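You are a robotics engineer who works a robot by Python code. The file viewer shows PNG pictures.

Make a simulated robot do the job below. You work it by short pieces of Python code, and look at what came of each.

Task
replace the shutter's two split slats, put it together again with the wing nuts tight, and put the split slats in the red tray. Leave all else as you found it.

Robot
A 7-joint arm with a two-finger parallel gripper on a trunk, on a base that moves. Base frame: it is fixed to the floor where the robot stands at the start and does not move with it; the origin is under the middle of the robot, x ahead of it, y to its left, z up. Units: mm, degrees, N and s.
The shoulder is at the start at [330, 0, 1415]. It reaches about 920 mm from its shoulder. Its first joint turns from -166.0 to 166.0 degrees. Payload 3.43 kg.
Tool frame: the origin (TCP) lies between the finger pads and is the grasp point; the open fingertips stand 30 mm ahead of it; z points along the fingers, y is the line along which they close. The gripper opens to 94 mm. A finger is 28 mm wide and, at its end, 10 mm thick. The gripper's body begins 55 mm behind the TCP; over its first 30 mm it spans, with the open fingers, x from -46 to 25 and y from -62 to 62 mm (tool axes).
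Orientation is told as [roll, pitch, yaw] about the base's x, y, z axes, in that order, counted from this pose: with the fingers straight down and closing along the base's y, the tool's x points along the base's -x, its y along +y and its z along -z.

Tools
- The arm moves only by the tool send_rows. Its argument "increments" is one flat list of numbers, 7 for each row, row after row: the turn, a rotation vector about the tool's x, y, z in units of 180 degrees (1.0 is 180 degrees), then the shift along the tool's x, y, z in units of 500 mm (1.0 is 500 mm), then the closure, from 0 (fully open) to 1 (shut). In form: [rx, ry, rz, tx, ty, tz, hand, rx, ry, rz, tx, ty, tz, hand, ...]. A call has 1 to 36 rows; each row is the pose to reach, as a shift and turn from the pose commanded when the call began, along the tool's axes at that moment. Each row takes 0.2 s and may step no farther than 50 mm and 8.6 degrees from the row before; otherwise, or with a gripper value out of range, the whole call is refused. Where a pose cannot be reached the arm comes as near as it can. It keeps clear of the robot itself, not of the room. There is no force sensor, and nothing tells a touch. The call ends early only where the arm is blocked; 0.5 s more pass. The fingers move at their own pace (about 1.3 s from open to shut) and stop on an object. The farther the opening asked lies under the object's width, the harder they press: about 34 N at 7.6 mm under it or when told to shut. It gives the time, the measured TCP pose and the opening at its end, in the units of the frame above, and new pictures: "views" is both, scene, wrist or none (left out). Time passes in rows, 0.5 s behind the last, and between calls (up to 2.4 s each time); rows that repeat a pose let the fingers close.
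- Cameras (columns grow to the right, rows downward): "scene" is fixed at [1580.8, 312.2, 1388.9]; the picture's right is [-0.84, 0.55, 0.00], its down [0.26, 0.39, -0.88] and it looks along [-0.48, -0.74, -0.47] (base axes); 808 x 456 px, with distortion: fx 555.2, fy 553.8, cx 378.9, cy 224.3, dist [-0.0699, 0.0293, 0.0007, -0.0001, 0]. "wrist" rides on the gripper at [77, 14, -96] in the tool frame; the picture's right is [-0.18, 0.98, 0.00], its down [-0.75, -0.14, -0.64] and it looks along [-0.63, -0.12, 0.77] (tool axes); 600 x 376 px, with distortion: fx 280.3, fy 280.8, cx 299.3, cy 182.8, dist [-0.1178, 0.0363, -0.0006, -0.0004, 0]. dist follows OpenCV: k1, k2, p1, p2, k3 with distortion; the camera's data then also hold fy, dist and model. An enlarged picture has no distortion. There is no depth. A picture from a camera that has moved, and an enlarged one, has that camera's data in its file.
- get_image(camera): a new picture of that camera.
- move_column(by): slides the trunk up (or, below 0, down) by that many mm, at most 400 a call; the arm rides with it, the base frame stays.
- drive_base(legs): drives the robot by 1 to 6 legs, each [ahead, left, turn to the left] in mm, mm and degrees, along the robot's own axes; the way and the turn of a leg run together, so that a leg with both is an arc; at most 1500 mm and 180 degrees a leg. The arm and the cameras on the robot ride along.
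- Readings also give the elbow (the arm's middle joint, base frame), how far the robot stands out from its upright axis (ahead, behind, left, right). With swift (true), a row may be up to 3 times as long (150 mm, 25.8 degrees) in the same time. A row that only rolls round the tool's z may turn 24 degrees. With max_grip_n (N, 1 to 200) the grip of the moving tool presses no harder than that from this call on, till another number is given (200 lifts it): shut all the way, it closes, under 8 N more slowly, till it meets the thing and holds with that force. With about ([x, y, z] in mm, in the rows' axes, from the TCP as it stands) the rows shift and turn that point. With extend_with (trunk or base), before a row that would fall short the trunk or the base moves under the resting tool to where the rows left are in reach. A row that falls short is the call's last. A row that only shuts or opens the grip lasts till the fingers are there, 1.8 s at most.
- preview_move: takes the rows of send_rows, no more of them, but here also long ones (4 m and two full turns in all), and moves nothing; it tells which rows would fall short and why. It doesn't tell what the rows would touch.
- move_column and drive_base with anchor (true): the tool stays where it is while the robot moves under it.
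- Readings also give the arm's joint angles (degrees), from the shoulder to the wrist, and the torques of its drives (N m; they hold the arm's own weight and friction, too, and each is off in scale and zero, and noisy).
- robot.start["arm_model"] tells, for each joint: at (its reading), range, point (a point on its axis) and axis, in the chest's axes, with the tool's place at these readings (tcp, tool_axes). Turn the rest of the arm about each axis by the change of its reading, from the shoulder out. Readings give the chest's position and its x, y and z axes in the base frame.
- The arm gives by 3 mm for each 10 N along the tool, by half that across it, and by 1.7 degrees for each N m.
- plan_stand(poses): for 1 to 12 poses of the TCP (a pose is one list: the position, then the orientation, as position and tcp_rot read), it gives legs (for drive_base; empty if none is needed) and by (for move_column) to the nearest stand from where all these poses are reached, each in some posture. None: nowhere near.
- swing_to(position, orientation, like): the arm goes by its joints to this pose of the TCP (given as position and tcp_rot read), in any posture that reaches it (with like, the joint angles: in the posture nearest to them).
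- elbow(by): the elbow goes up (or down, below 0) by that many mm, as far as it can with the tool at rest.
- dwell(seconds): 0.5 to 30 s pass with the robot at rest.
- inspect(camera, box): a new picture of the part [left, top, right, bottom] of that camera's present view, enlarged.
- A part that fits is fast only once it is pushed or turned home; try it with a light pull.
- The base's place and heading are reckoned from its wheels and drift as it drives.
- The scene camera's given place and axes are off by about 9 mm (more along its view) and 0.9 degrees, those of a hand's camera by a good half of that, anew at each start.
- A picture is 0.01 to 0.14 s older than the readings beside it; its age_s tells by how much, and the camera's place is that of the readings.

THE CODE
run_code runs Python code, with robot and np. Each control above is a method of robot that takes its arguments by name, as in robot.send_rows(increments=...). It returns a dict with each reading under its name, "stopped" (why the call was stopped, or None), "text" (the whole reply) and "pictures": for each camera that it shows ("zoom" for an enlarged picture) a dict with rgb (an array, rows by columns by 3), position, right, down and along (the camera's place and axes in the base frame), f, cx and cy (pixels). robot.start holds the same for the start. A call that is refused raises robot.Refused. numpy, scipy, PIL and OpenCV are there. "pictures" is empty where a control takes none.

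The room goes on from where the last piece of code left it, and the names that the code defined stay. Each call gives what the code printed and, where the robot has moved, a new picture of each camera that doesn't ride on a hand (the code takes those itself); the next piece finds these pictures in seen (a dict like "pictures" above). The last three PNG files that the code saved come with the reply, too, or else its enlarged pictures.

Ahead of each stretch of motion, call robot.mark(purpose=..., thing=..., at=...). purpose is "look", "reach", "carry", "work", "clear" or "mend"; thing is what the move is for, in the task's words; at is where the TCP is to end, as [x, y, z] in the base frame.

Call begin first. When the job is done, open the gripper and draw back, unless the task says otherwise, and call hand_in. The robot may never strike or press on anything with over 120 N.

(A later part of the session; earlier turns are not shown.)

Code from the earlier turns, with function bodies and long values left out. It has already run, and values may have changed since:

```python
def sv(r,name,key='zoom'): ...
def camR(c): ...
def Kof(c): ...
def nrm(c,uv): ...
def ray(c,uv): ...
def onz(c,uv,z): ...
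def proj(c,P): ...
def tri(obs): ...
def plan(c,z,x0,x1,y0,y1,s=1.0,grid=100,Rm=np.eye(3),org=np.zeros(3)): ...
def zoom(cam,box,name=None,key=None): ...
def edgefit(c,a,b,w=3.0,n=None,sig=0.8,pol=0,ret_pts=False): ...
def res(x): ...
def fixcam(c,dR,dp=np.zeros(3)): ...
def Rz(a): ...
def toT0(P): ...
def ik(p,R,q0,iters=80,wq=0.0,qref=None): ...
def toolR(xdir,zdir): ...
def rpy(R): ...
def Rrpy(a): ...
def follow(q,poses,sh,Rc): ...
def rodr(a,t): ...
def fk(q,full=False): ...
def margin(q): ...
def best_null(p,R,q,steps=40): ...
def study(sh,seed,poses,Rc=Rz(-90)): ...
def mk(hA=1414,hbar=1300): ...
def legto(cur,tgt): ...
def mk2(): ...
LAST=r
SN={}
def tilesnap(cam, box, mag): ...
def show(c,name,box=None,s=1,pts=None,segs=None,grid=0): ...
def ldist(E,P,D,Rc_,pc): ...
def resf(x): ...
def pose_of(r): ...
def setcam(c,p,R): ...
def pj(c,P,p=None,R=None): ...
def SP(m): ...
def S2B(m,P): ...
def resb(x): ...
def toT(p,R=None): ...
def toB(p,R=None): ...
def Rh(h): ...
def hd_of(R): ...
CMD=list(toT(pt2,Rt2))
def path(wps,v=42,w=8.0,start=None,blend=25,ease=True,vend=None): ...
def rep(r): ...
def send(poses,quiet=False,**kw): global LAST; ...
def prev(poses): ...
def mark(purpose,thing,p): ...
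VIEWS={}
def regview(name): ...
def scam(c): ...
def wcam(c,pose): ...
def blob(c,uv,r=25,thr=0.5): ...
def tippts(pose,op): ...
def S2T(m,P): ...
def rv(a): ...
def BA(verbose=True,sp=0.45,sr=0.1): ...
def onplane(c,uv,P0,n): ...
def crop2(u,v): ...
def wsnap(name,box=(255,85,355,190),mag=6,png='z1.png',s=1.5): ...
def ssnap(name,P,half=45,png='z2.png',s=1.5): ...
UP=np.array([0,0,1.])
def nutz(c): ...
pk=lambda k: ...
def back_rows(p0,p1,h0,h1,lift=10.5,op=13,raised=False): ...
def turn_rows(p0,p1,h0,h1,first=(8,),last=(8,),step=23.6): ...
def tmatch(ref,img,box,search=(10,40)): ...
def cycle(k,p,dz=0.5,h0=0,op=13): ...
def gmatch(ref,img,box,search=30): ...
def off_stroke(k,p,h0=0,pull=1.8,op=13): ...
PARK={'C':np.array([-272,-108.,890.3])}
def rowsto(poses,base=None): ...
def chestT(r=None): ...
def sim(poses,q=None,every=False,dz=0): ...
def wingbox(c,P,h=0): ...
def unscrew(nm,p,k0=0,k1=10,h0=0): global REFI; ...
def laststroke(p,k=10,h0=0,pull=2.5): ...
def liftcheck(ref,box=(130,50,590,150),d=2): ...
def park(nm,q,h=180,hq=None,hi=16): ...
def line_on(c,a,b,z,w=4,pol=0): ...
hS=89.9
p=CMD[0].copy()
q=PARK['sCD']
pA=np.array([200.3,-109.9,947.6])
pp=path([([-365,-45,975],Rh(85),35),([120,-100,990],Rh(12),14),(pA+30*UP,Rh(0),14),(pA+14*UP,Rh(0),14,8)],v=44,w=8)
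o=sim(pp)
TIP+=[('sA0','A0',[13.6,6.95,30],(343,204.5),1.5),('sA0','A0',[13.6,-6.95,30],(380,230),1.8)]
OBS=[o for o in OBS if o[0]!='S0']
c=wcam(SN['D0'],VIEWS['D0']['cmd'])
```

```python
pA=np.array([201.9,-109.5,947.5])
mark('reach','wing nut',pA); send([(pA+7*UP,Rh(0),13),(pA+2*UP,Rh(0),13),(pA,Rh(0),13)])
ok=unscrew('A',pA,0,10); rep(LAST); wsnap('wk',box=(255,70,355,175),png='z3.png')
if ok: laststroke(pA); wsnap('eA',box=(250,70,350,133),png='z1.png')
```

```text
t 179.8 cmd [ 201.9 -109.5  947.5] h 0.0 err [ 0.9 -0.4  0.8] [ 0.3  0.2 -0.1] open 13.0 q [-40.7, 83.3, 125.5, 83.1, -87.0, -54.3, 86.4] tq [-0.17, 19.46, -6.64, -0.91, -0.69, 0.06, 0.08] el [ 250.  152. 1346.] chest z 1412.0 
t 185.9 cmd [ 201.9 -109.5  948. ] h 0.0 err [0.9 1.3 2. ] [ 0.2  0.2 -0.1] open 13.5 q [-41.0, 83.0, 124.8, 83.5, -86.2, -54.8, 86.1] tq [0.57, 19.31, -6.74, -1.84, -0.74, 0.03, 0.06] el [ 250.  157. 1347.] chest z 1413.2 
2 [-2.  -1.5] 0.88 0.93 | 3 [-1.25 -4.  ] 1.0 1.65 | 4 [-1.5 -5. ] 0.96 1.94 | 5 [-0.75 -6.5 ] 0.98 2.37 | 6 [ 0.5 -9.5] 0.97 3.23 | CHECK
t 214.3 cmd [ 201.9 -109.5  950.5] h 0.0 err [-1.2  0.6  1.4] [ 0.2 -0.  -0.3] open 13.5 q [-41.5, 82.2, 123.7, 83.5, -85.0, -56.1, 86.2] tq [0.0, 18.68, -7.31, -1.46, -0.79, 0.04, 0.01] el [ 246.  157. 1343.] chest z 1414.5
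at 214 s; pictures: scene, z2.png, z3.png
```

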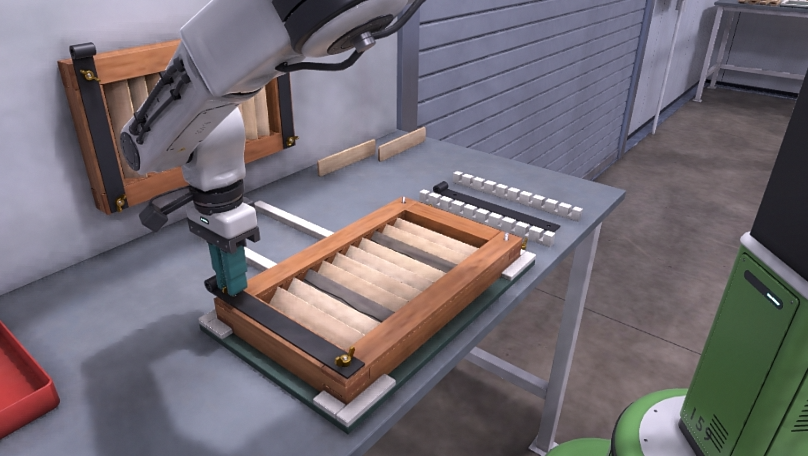

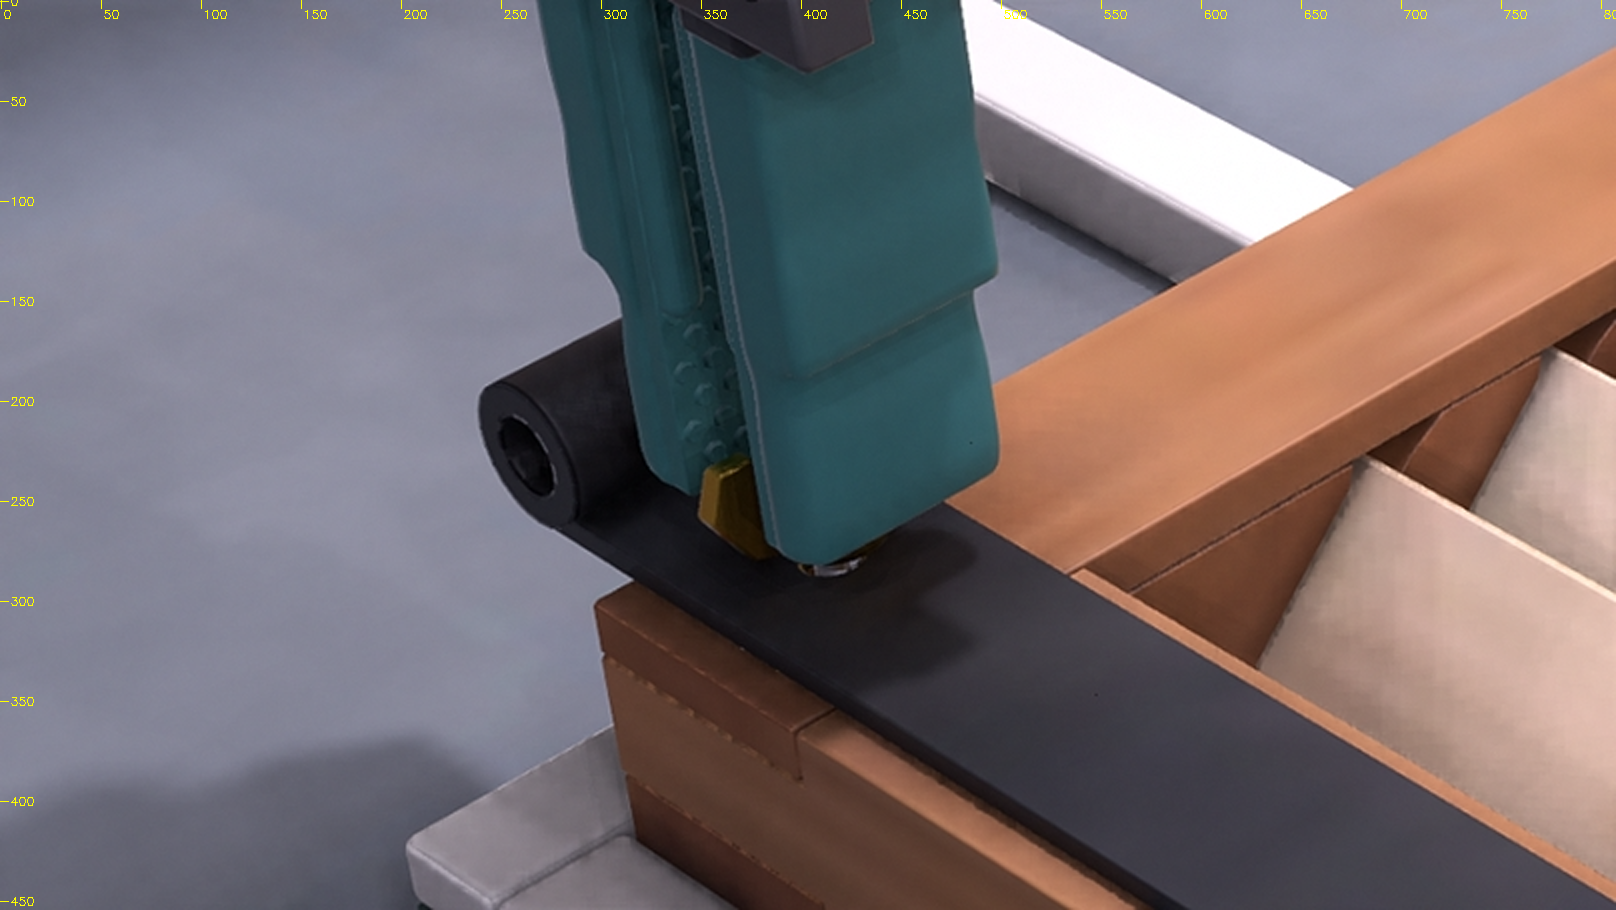

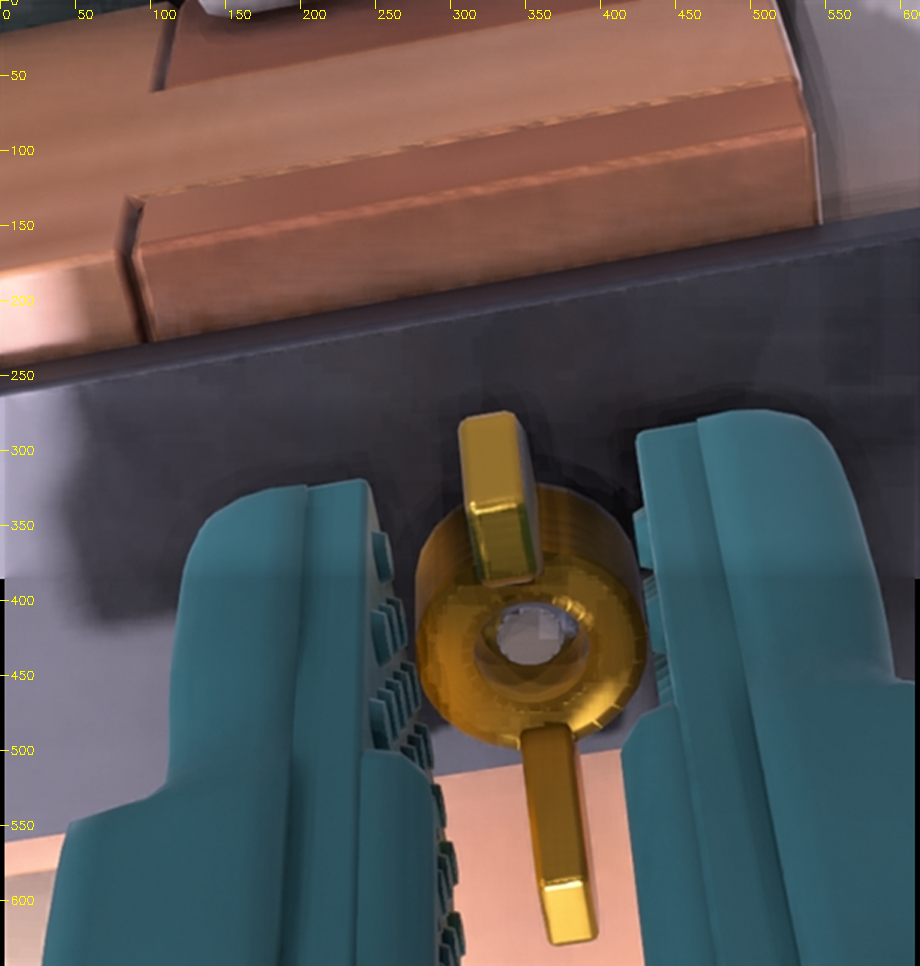

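```python
def unscrew(nm,p,k0=0,k1=10,h0=0):
    global REFI
    for k in range(k0,k1):
        a,b=p+UP*0.5*k,p+UP*0.5*(k+1); mark('work','wing nut',b)
        send([(a,Rh(h0),0)]+turn_rows(a,b,h0,h0+180,first=(4,8,14) if k==0 else (8,))+[(b,Rh(h0+180),13)]+back_rows(b,b,h0+180,h0),quiet=k>0)
        c=ssnap('u',p-[0,0,25],png='z2.png',s=2)
        if k==0: REFI=SN['u']['rgb']; continue
        pxm=(pj(c,p*[1,1,0]+[14,0,926])-pj(c,p*[1,1,0]+[14,0,925]))[0]
        d,mx=tmatch(REFI,SN['u']['rgb'],wingbox(c,p*[1,1,0]+[0,0,917])); hh=d[1]/pxm[1]; print(k+1,d,mx,round(hh+0.5,2),end=' | ')
        if abs(hh-0.5*k)>0.75 or mx<0.85 or abs(d[0]-hh*pxm[0])>6: print('CHECK'); return False
    return True
ok=unscrew('A',pA,6,10); rep(LAST)
if ok: laststroke(pA); wsnap('eA',box=(250,70,350,133),png='z1.png'); ssnap('seA',pA-[0,0,25],png='z2.png',s=2)
```

```text
7 [ -0.25 -11.75] 0.99 3.88 | 8 [ -2.   -12.75] 0.96 4.16 | 9 [ -2.   -14.75] 1.0 4.74 | 10 [ -2.75 -16.  ] 0.95 5.1 | t 237.6 cmd [ 201.9 -109.5  952.5] h 0.0 err [0.3 0.8 0.1] [ 0.2 -0.  -0.2] open 13.5 q [-42.2, 81.6, 122.6, 83.7, -84.1, -57.1, 86.3] tq [-0.25, 18.51, -6.65, -1.28, -0.74, 0.04, 0.05] el [ 247.  162. 1341.] chest z 1415.8 
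t 240.5 cmd [ 201.9 -109.5  955.5] h 180.0 err [0.8 0.2 0.4] [0.  0.  0.1] open 2.3 q [-46.2, 75.3, 113.9, 84.4, -76.4, -65.5, -92.5] tq [0.68, 18.91, -7.4, -0.1, -0.95, 0.04, 0.1] el [ 242.  186. 1305.] chest z 1415.7
at 241 s; pictures: scene, z1.png, z2.png
```

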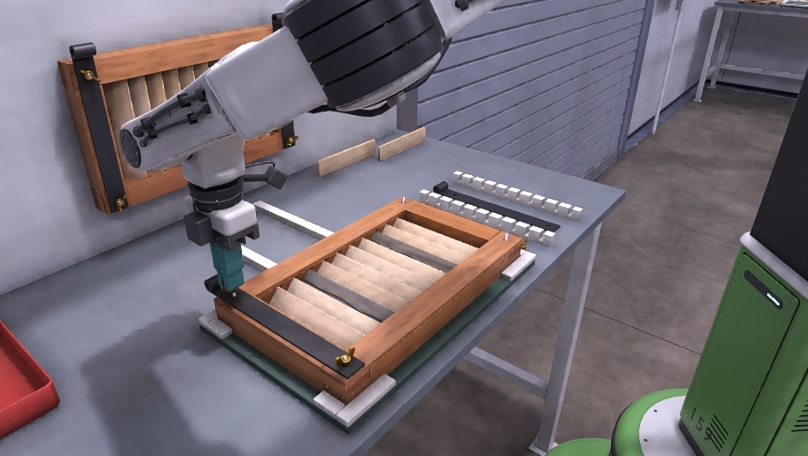

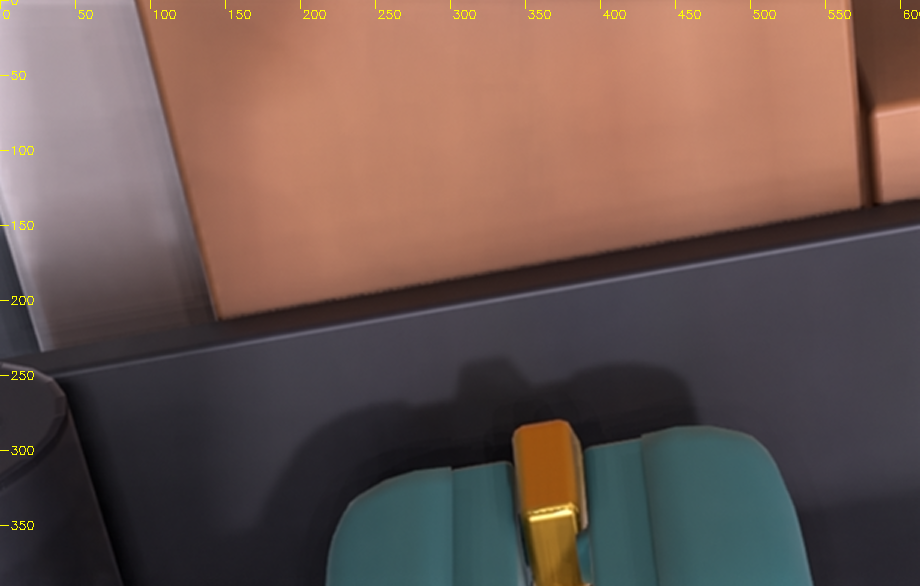

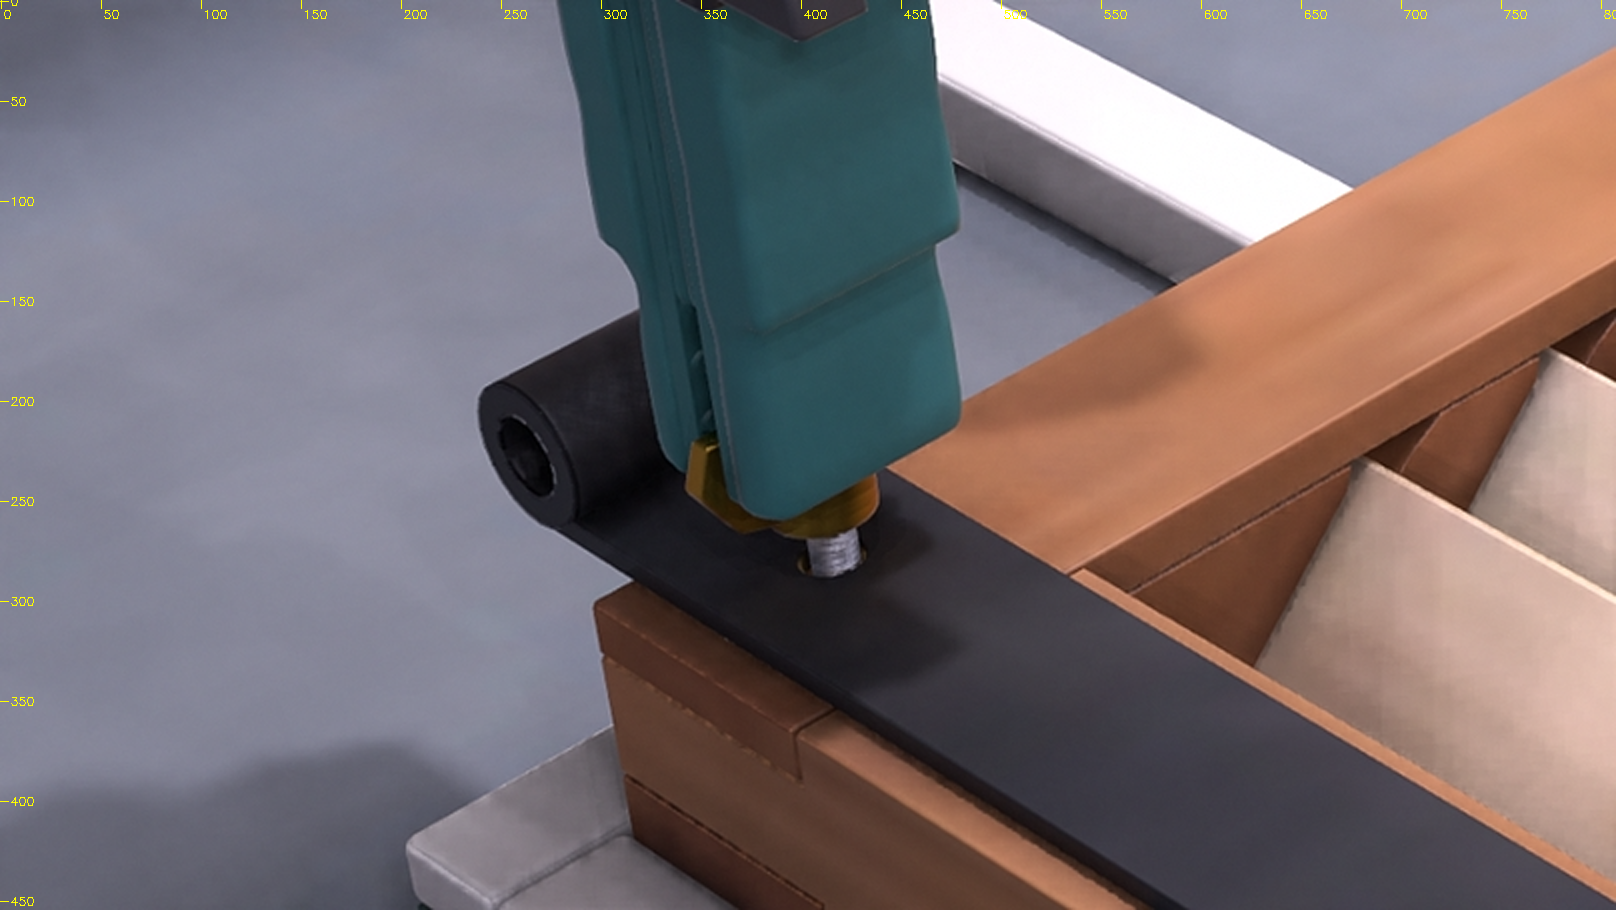

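```python
mark('work','wing nut',CMD[0]+2*UP); send([(CMD[0]+2*UP,CMD[1],0)]); wsnap('lc',box=(250,70,350,133),png='z1.png'); c=ssnap('lcs',pA-[0,0,25],png='z2.png',s=2)
print(tmatch(SN['seA']['rgb'],SN['lcs']['rgb'],(338,212,442,270)))
```

```text
t 241.0 cmd [ 201.9 -109.5  957.5] h 180.0 err [-1.9  0.6  0.5] [0. 0. 0.] open 2.3 q [-46.2, 75.5, 113.9, 84.8, -76.3, -65.6, -92.7] tq [0.12, 18.41, -7.72, -0.16, -0.99, -0.17, 0.09] el [ 243.  182. 1305.] chest z 1415.8 
(array([ 2.75, -8.  ]), 0.99)
at 241 s; pictures: scene, z1.png, z2.png
```

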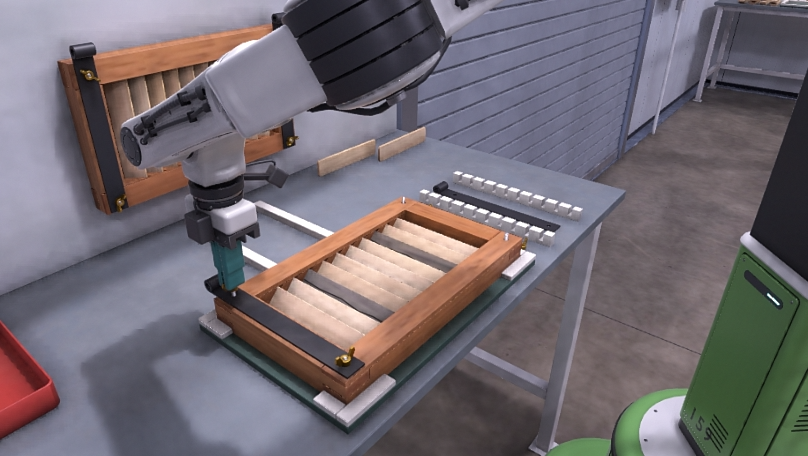

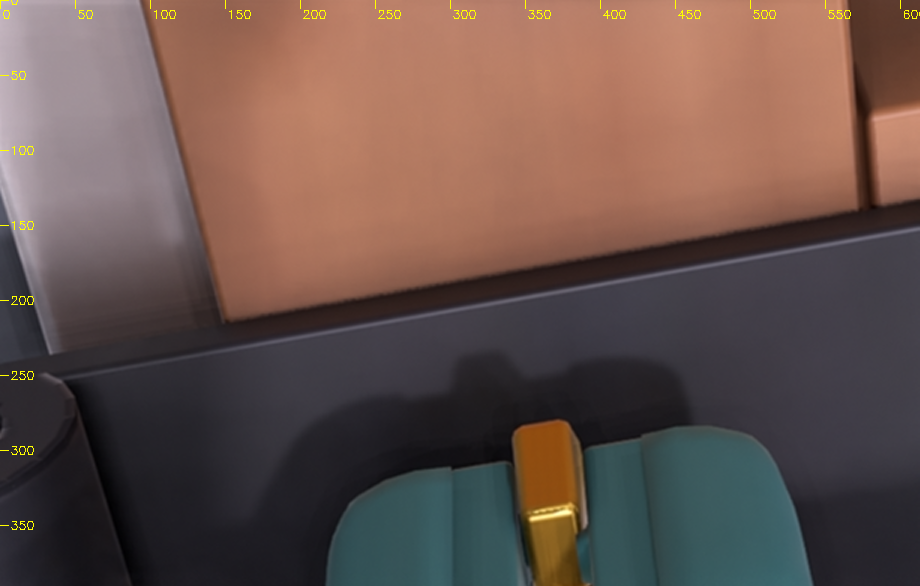

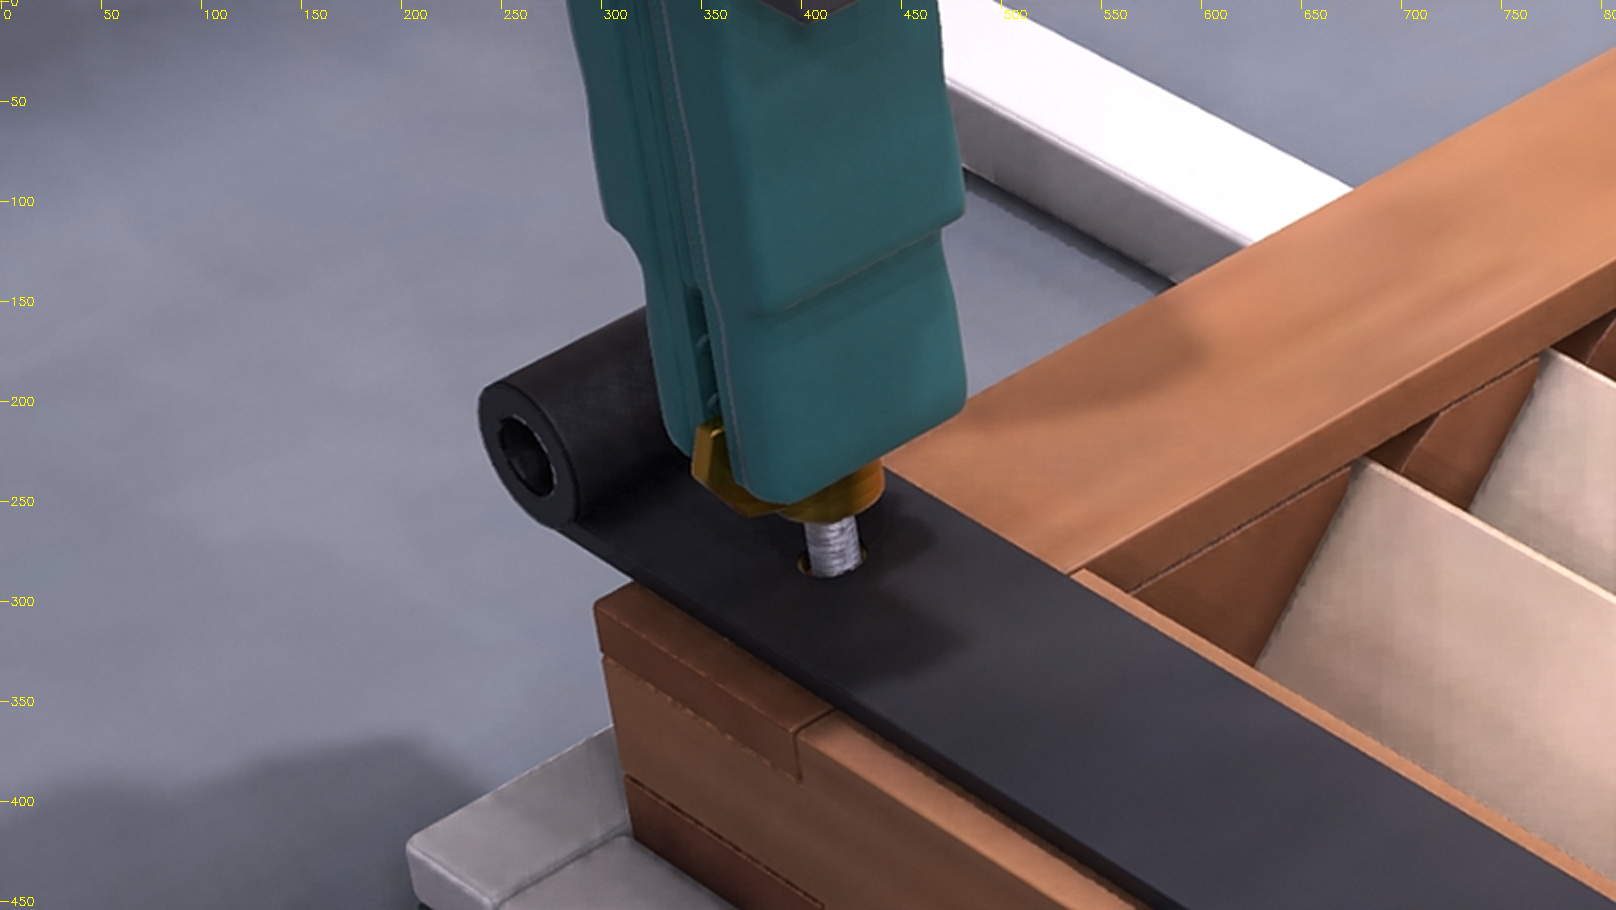

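```python
park('A',[282,-108,889.4])
c=wcam(SN['pA2'],VIEWS['pA2']['cmd'])
q=PARK['A']; pB=np.array([201.8,109.9,947.5])
pp=path([([278,-100,975],Rh(150),16),([240,5,978],Rh(78),16),(pB+24*UP,Rh(8),14),(pB+14*UP,Rh(0),14,8)],v=35,w=16)
prev(pp); print(sim(pp)[-1])
```

```text
t 243.3 cmd [ 282.  -108.   889.4] h 180.0 err [ 1.6 -0.4  1.5] [0.1 0.1 0. ] open 2.3 q [-43.7, 68.5, 112.9, 61.3, -80.2, -60.4, -72.6] tq [0.7, 20.24, -6.59, -0.8, -0.79, 0.05, 0.09] el [ 222.  171. 1264.] chest z 1414.1 
t 245.0 cmd [ 282.  -108.   919.4] h 180.0 err [-0.3 -0.6  1.1] [0.1 0.1 0. ] open 16.3 q [-45.3, 71.1, 111.9, 66.1, -80.1, -63.1, -74.8] tq [-0.1, 20.35, -6.56, -0.77, -0.98, -0.16, 0.06] el [ 231.  177. 1282.] chest z 1414.1 
13 rows: every row is in reach
(array([-69.713,  91.474, 135.002, 109.13 , -73.648, -47.455,  86.72 ]), True, array([ 243.754,  343.169, 1397.898]))
at 245 s; pictures: scene, z1.png
```

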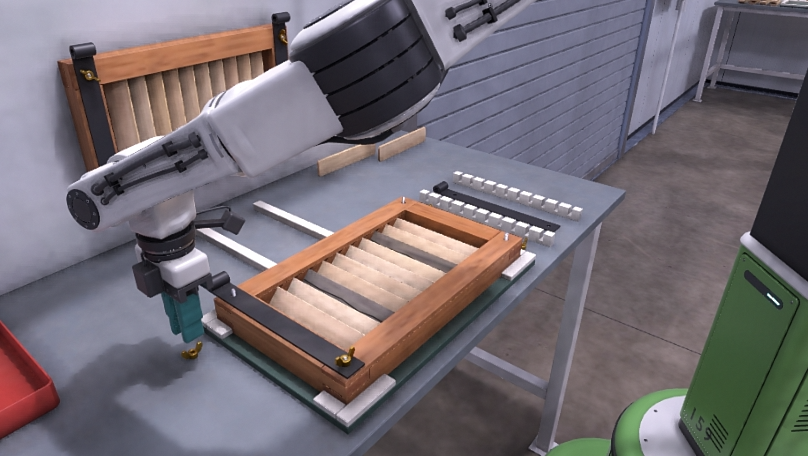

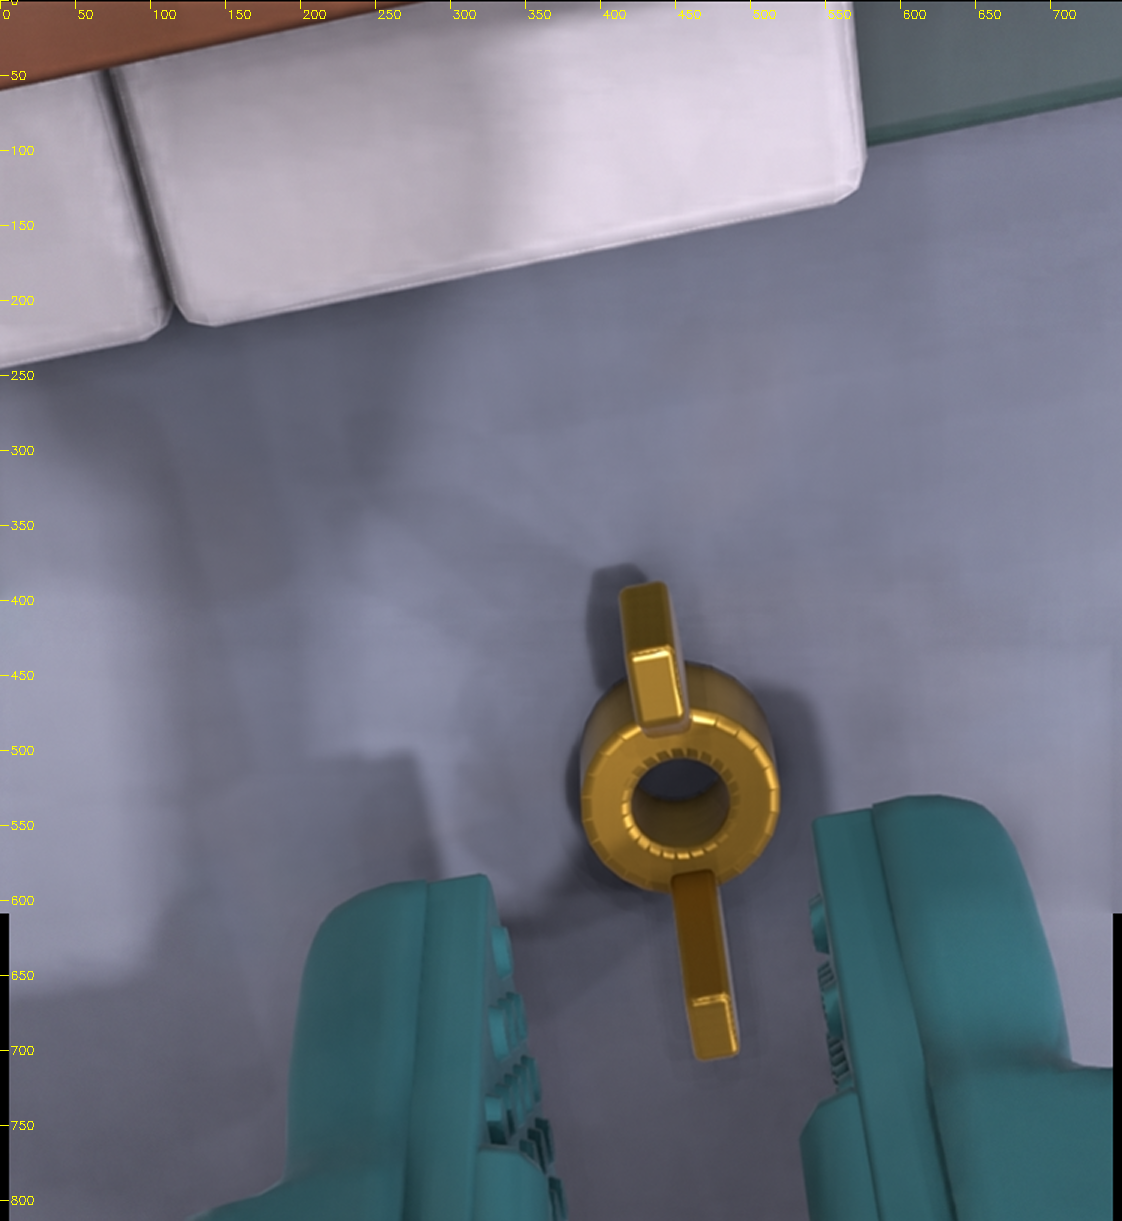

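```python
mark('reach','wing nut',pB); send(pp,swift=True)
wsnap('B0',box=(235,50,375,175),png='z1.png',s=1); ssnap('sB0',pB-[0,0,25]);
```

```text
t 248.1 cmd [201.8 109.9 961.5] h 0.0 err [0.2 0.4 1.4] [-0.1 -0.   0. ] open 14.5 q [-77.7, 83.6, 126.7, 109.4, -69.3, -58.3, 92.1] tq [0.37, 16.19, -6.42, -0.2, -0.84, -0.1, -0.01] el [ 223.  385. 1352.] chest z 1414.6
at 248 s; pictures: scene, z1.png, z2.png
```

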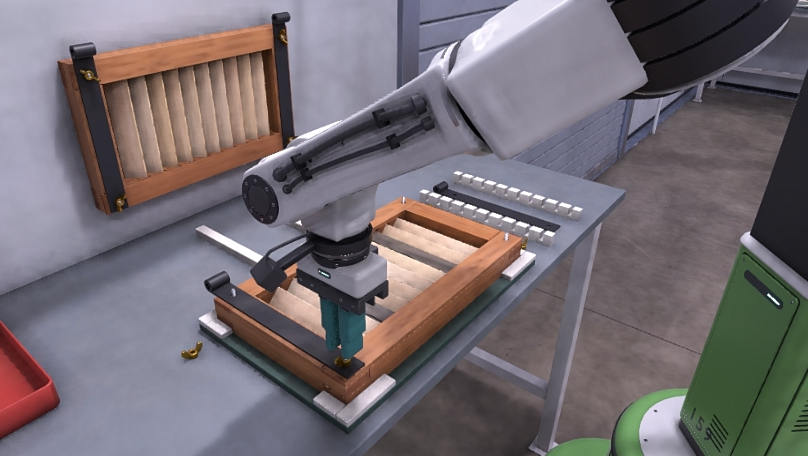

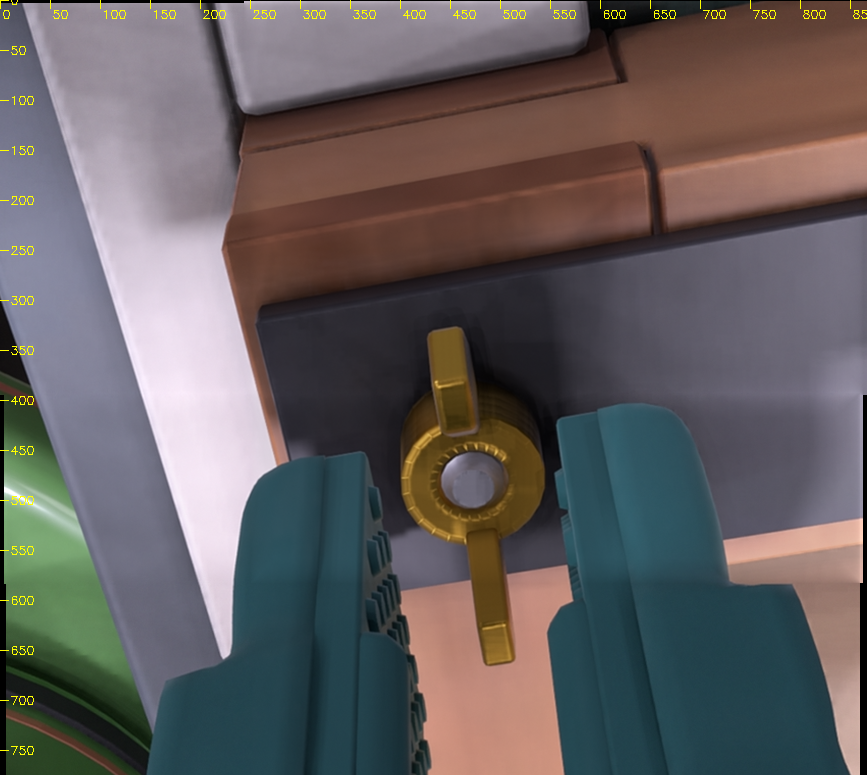

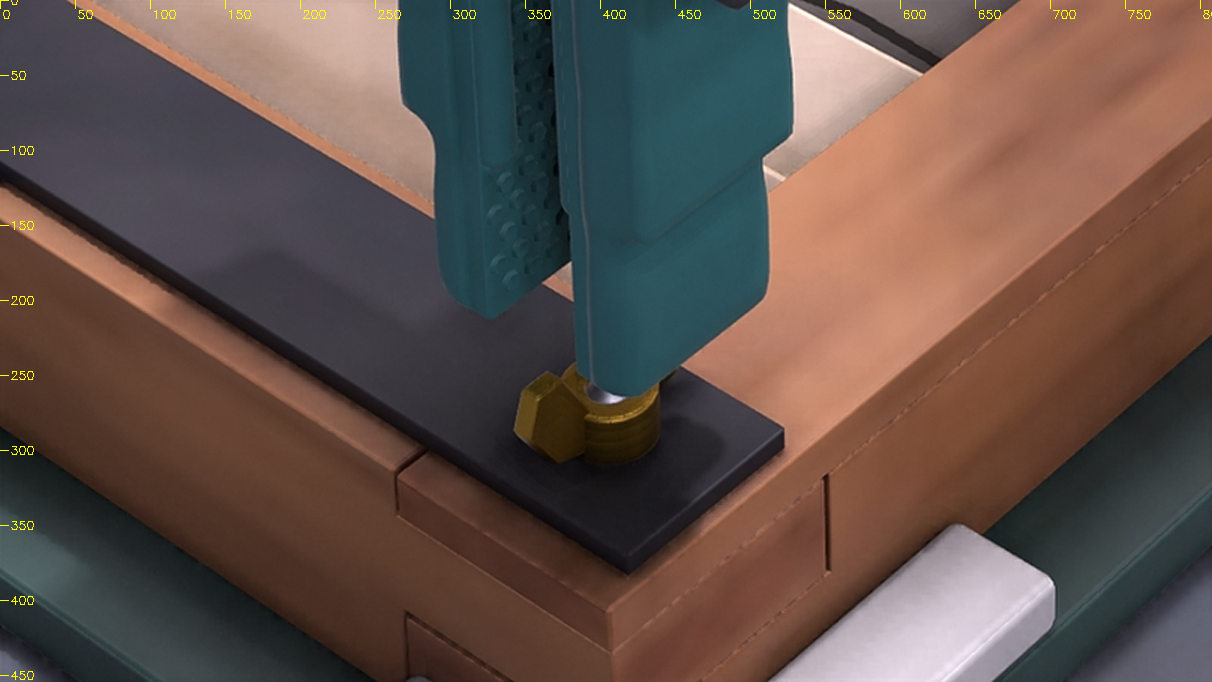

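```python
c=wcam(SN['B0'],VIEWS['B0']['cmd']); ap=onz(c,(473.5,489),916.8)[0]; print(ap)
pB=np.array([ap[0]-0.5,ap[1],947.5]); print(pB)
assert abs(pB[0]-201.8)<2 and abs(pB[1]-109.9)<2
mark('reach','wing nut',pB); send([(pB+7*UP,Rh(0),13),(pB+2*UP,Rh(0),13),(pB,Rh(0),13)])
ok=unscrew('B',pB,0,10); rep(LAST); wsnap('wk',box=(255,70,355,175),png='z3.png',s=1)
if ok: laststroke(pB); wsnap('eB',box=(250,70,350,133),png='z1.png',s=1); ssnap('seB',pB-[0,0,25],png='z2.png',s=1.5)
```

```text
[201.971 110.265 916.8  ]
[201.471 110.265 947.5  ]
t 250.0 cmd [201.5 110.3 947.5] h 0.0 err [0.4 0.2 0.8] [-0.1  0.1  0. ] open 12.8 q [-77.3, 82.0, 127.7, 107.6, -68.3, -57.6, 92.5] tq [0.33, 15.11, -5.83, -0.03, -0.76, -0.02, 0.07] el [ 223.  382. 1340.] chest z 1414.6 
t 255.9 cmd [201.5 110.3 948. ] h 0.0 err [ 0.9 -0.4  2. ] [ 0.2 -0.1 -0.3] open 13.4 q [-77.9, 81.3, 126.9, 107.9, -67.5, -59.0, 92.8] tq [0.4, 15.85, -6.15, 0.09, -0.79, -0.06, 0.0] el [ 220.  387. 1338.] chest z 1416.9 
2 [-0.75 -2.  ] 1.0 1.02 | 3 [-4.  -5.5] 1.0 1.93 | 4 [-3.75 -7.5 ] 0.99 2.45 | 5 [-3.25 -9.25] 0.99 2.9 | 6 [ -2.5  -10.75] 0.99 3.29 | 7 [ -4.25 -12.5 ] 0.99 3.75 | 8 [ -1.75 -13.75] 0.98 4.07 | 9 [ -3. -15.] 0.99 4.4 | 10 [ -1.5 -17.5] 0.98 5.05 | t 307.7 cmd [201.5 110.3 952.5] h 0.0 err [-0.8 -0.2  1.5] [-0.2 -0.1 -0.1] open 13.4 q [-81.8, 77.2, 122.6, 108.9, -65.1, -64.7, 95.5] tq [-0.06, 15.55, -6.77, 1.3, -0.96, -0.09, 0.09] el [ 206.  403. 1313.] chest z 1414.8 
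t 310.6 cmd [201.5 110.3 955.5] h 180.0 err [-0.4  0.1  0.6] [0.1 0.1 0.1] open 2.4 q [-103.6, 41.4, 100.5, 111.9, -41.3, -99.7, -57.0] tq [0.53, 8.77, -4.72, 3.84, -1.11, -0.1, 0.15] el [  55.  406. 1132.] chest z 1416.0
at 311 s; pictures: scene, z3.png, z1.png, z2.png
```

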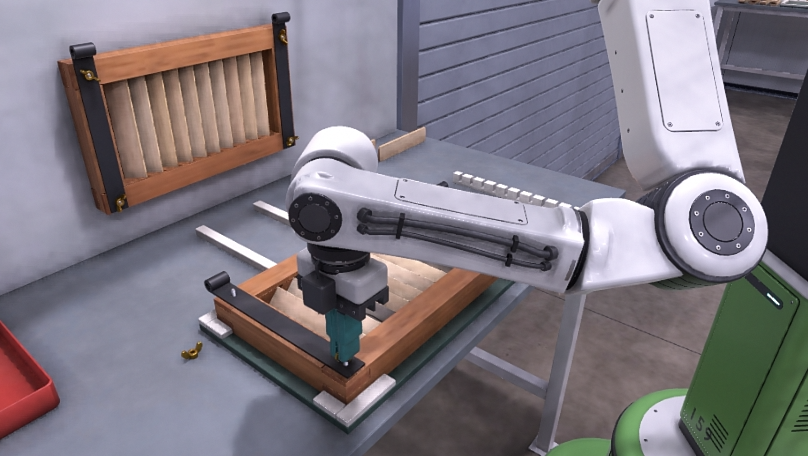

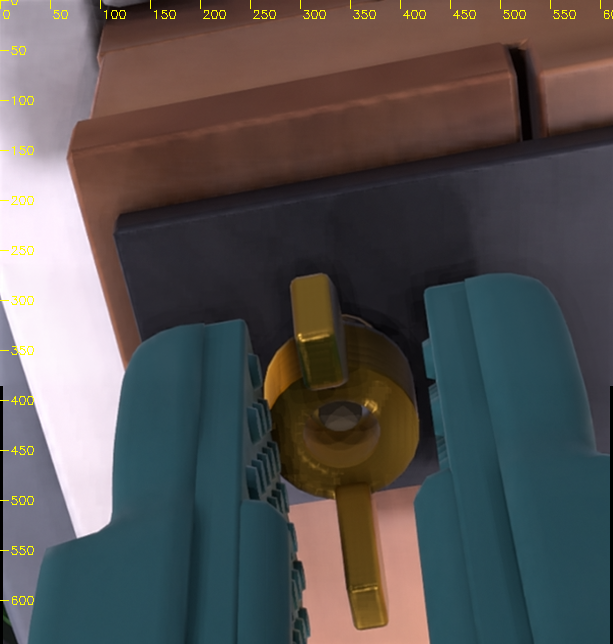

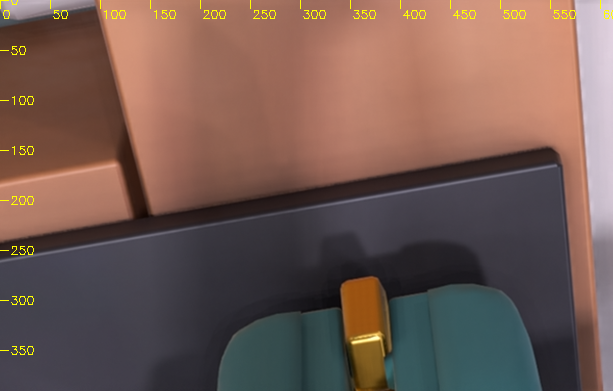

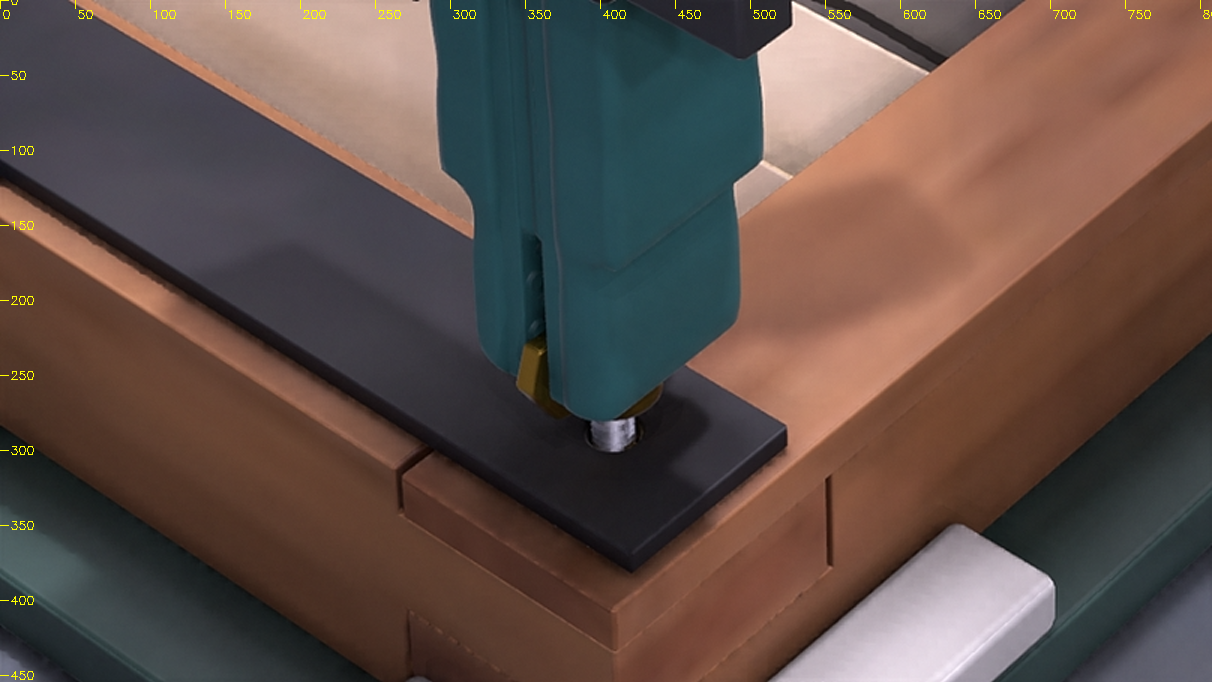

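```python
mark('work','wing nut',CMD[0]+2*UP); send([(CMD[0]+2*UP,CMD[1],0)]); c=ssnap('lcs',pB-[0,0,25],png='z2.png',s=1.5)
d,mx=tmatch(SN['seB']['rgb'],SN['lcs']['rgb'],(338,218,375,275)); print(d,mx)
d2,m2=gmatch(SN['seB']['rgb'],SN['lcs']['rgb'],(380,370,560,450),search=8); print(d2,m2)
if d[1]<-5.5 and abs(d2[1])<2: park('B',[282,108,889.4])
```

```text
t 311.1 cmd [201.5 110.3 957.5] h 180.0 err [0.9 0.1 1.1] [-0.   0.1  0. ] open 2.4 q [-103.4, 41.5, 100.2, 112.2, -41.6, -100.0, -57.0] tq [0.82, 10.08, -4.89, 3.63, -1.06, -0.18, 0.07] el [  57.  409. 1135.] chest z 1416.0 
[ -3.   -10.25] 1.0
[0. 0.] 0.99
t 313.4 cmd [282.  108.  889.4] h 180.0 err [1.8 0.5 1.1] [-0.   0.1  0. ] open 2.4 q [-92.8, 40.8, 92.1, 89.5, -40.9, -88.3, -46.6] tq [0.4, 11.97, -5.02, 4.27, -0.93, 0.03, 0.04] el [  87.  371. 1133.] chest z 1415.6 
t 315.3 cmd [282.  108.  919.4] h 180.0 err [ 1.5 -0.3  1.4] [-0.   0.1  0. ] open 16.4 q [-92.9, 42.2, 90.6, 93.6, -42.4, -92.3, -48.1] tq [0.25, 12.58, -5.82, 3.51, -1.05, 0.07, 0.09] el [  89.  379. 1140.] chest z 1415.6
at 315 s; pictures: scene, z2.png, z1.png
```

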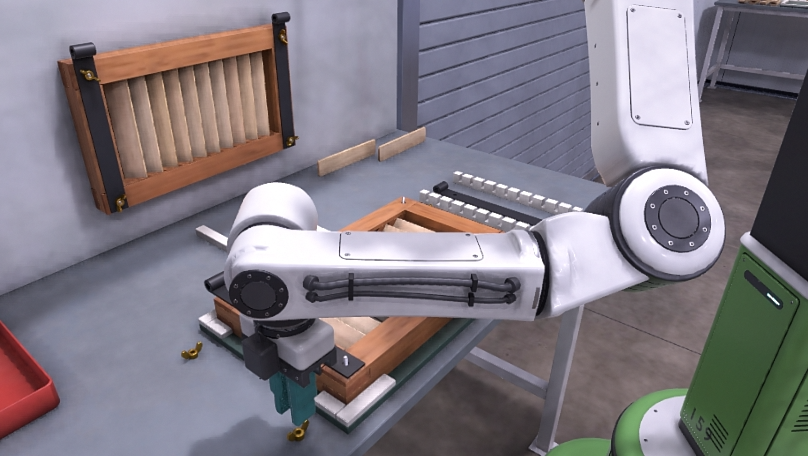

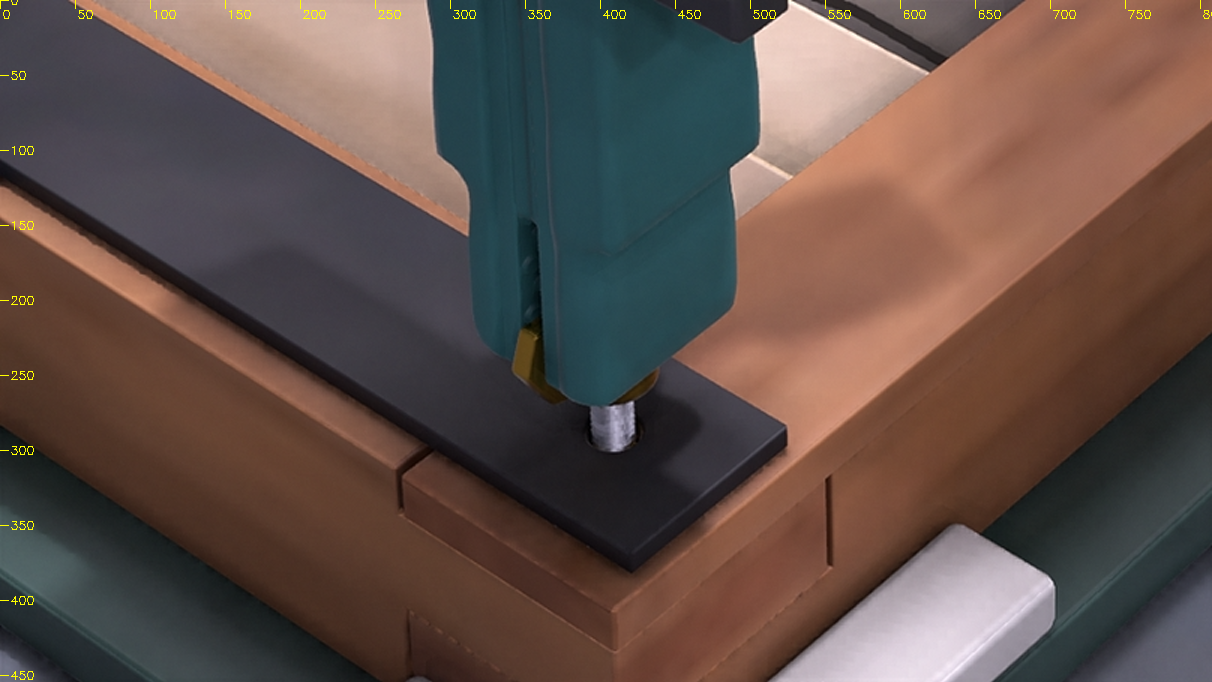

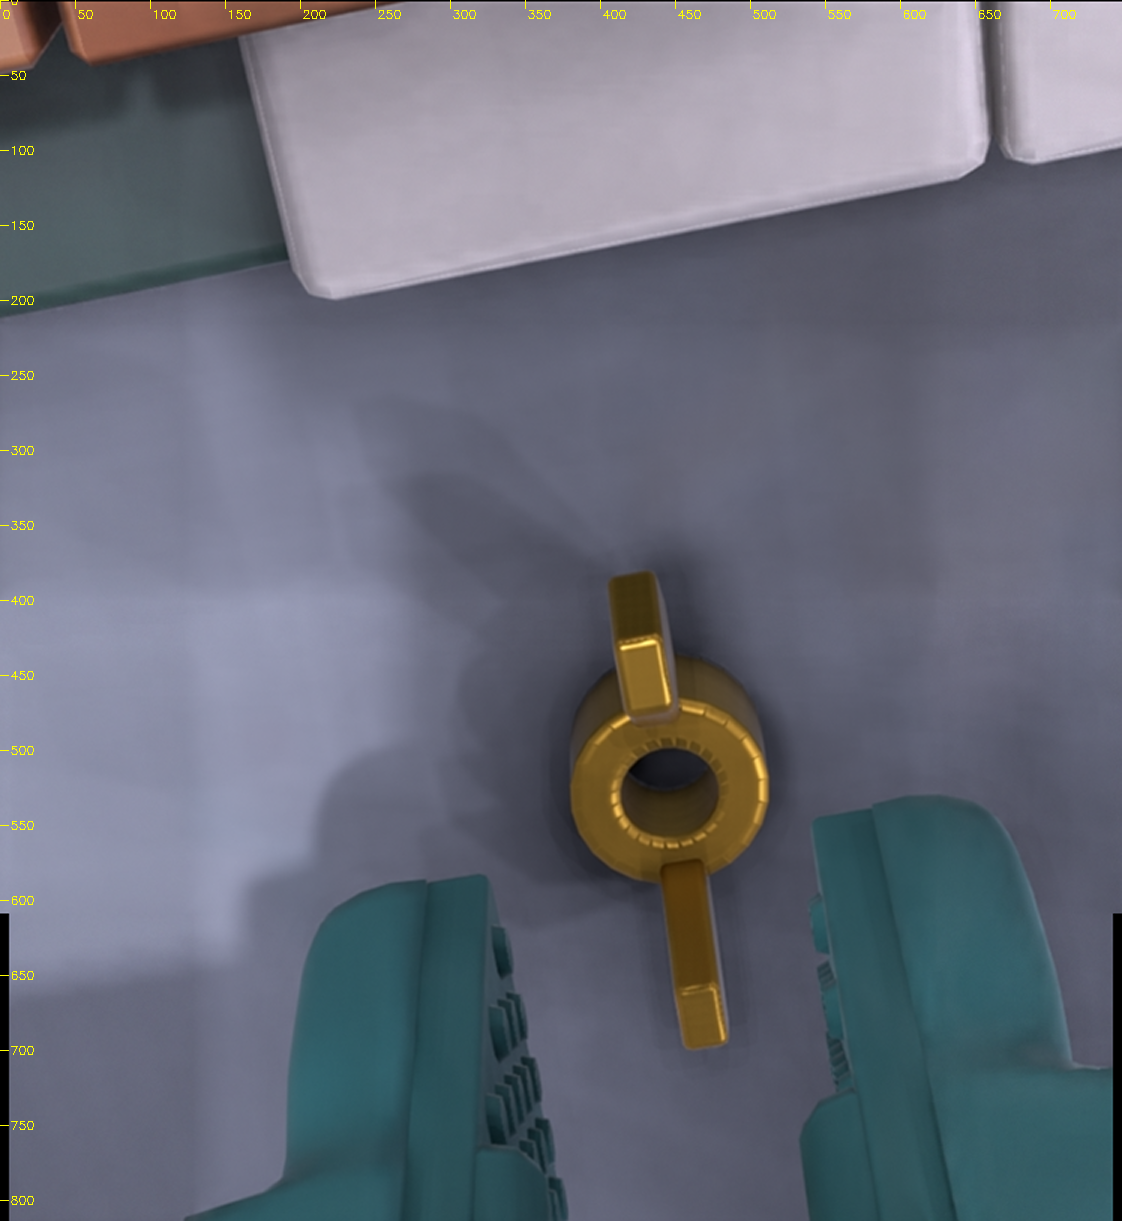

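```python
pS2=np.array([201.0,-43,933.4]); hS2=89.9
mark('reach','strap',pS2)
wp=[([275,100,968],Rh(165),25),(pS2+[0,10,40],Rh(100),37),(pS2+12*UP,Rh(hS2),37,12)]
send(path(wp,v=30,w=8))
wsnap('T0',box=(215,0,385,240),mag=4,png='z1.png',s=1); ssnap('sT0',pS2-[0,0,25]);
def strapfit(name,z,guess,ys=(55,-30)):
    c=wcam(SN[name],VIEWS[name]['cmd']); out=[]
    for sx in (-15.6,15.6):
        a,b=pj(c,[[guess[0]+sx,guess[1]+y,z] for y in ys]); P,an,sd=line_on(c,a,b,z,w=14); out.append(P); print(P.round(2).tolist(),round(an,2),sd)
    mid=(out[0]+out[1])/2; d=mid[0]-mid[1]; x=mid[1,0]+d[0]/d[1]*(guess[1]-mid[1,1]); h=np.degrees(np.arctan2(d[1],d[0])); print('centre',x,'heading',h); return x,h
x,h=strapfit('T0',906.9,pS2)
```

```text
t 318.4 cmd [201.  -43.  945.4] h 89.9 err [-0.5  0.4  0.7] [ 0.2 -0.  -0.1] open 37.5 q [-65.5, 54.3, 98.0, 94.9, -53.7, -86.5, 8.9] tq [0.47, 13.57, -6.28, 2.64, -1.08, 0.0, 0.07] el [ 185.  286. 1195.] chest z 1414.5 
[[186.65, 12.04, 906.9], [186.69, -72.24, 906.9]] -89.97 0.09
[[218.2, -17.31, 906.9], [218.42, -73.11, 906.9]] -89.77 0.24
centre 202.5007646477405 heading 90.10649739172169
at 318 s; pictures: scene, z1.png, z2.png
```

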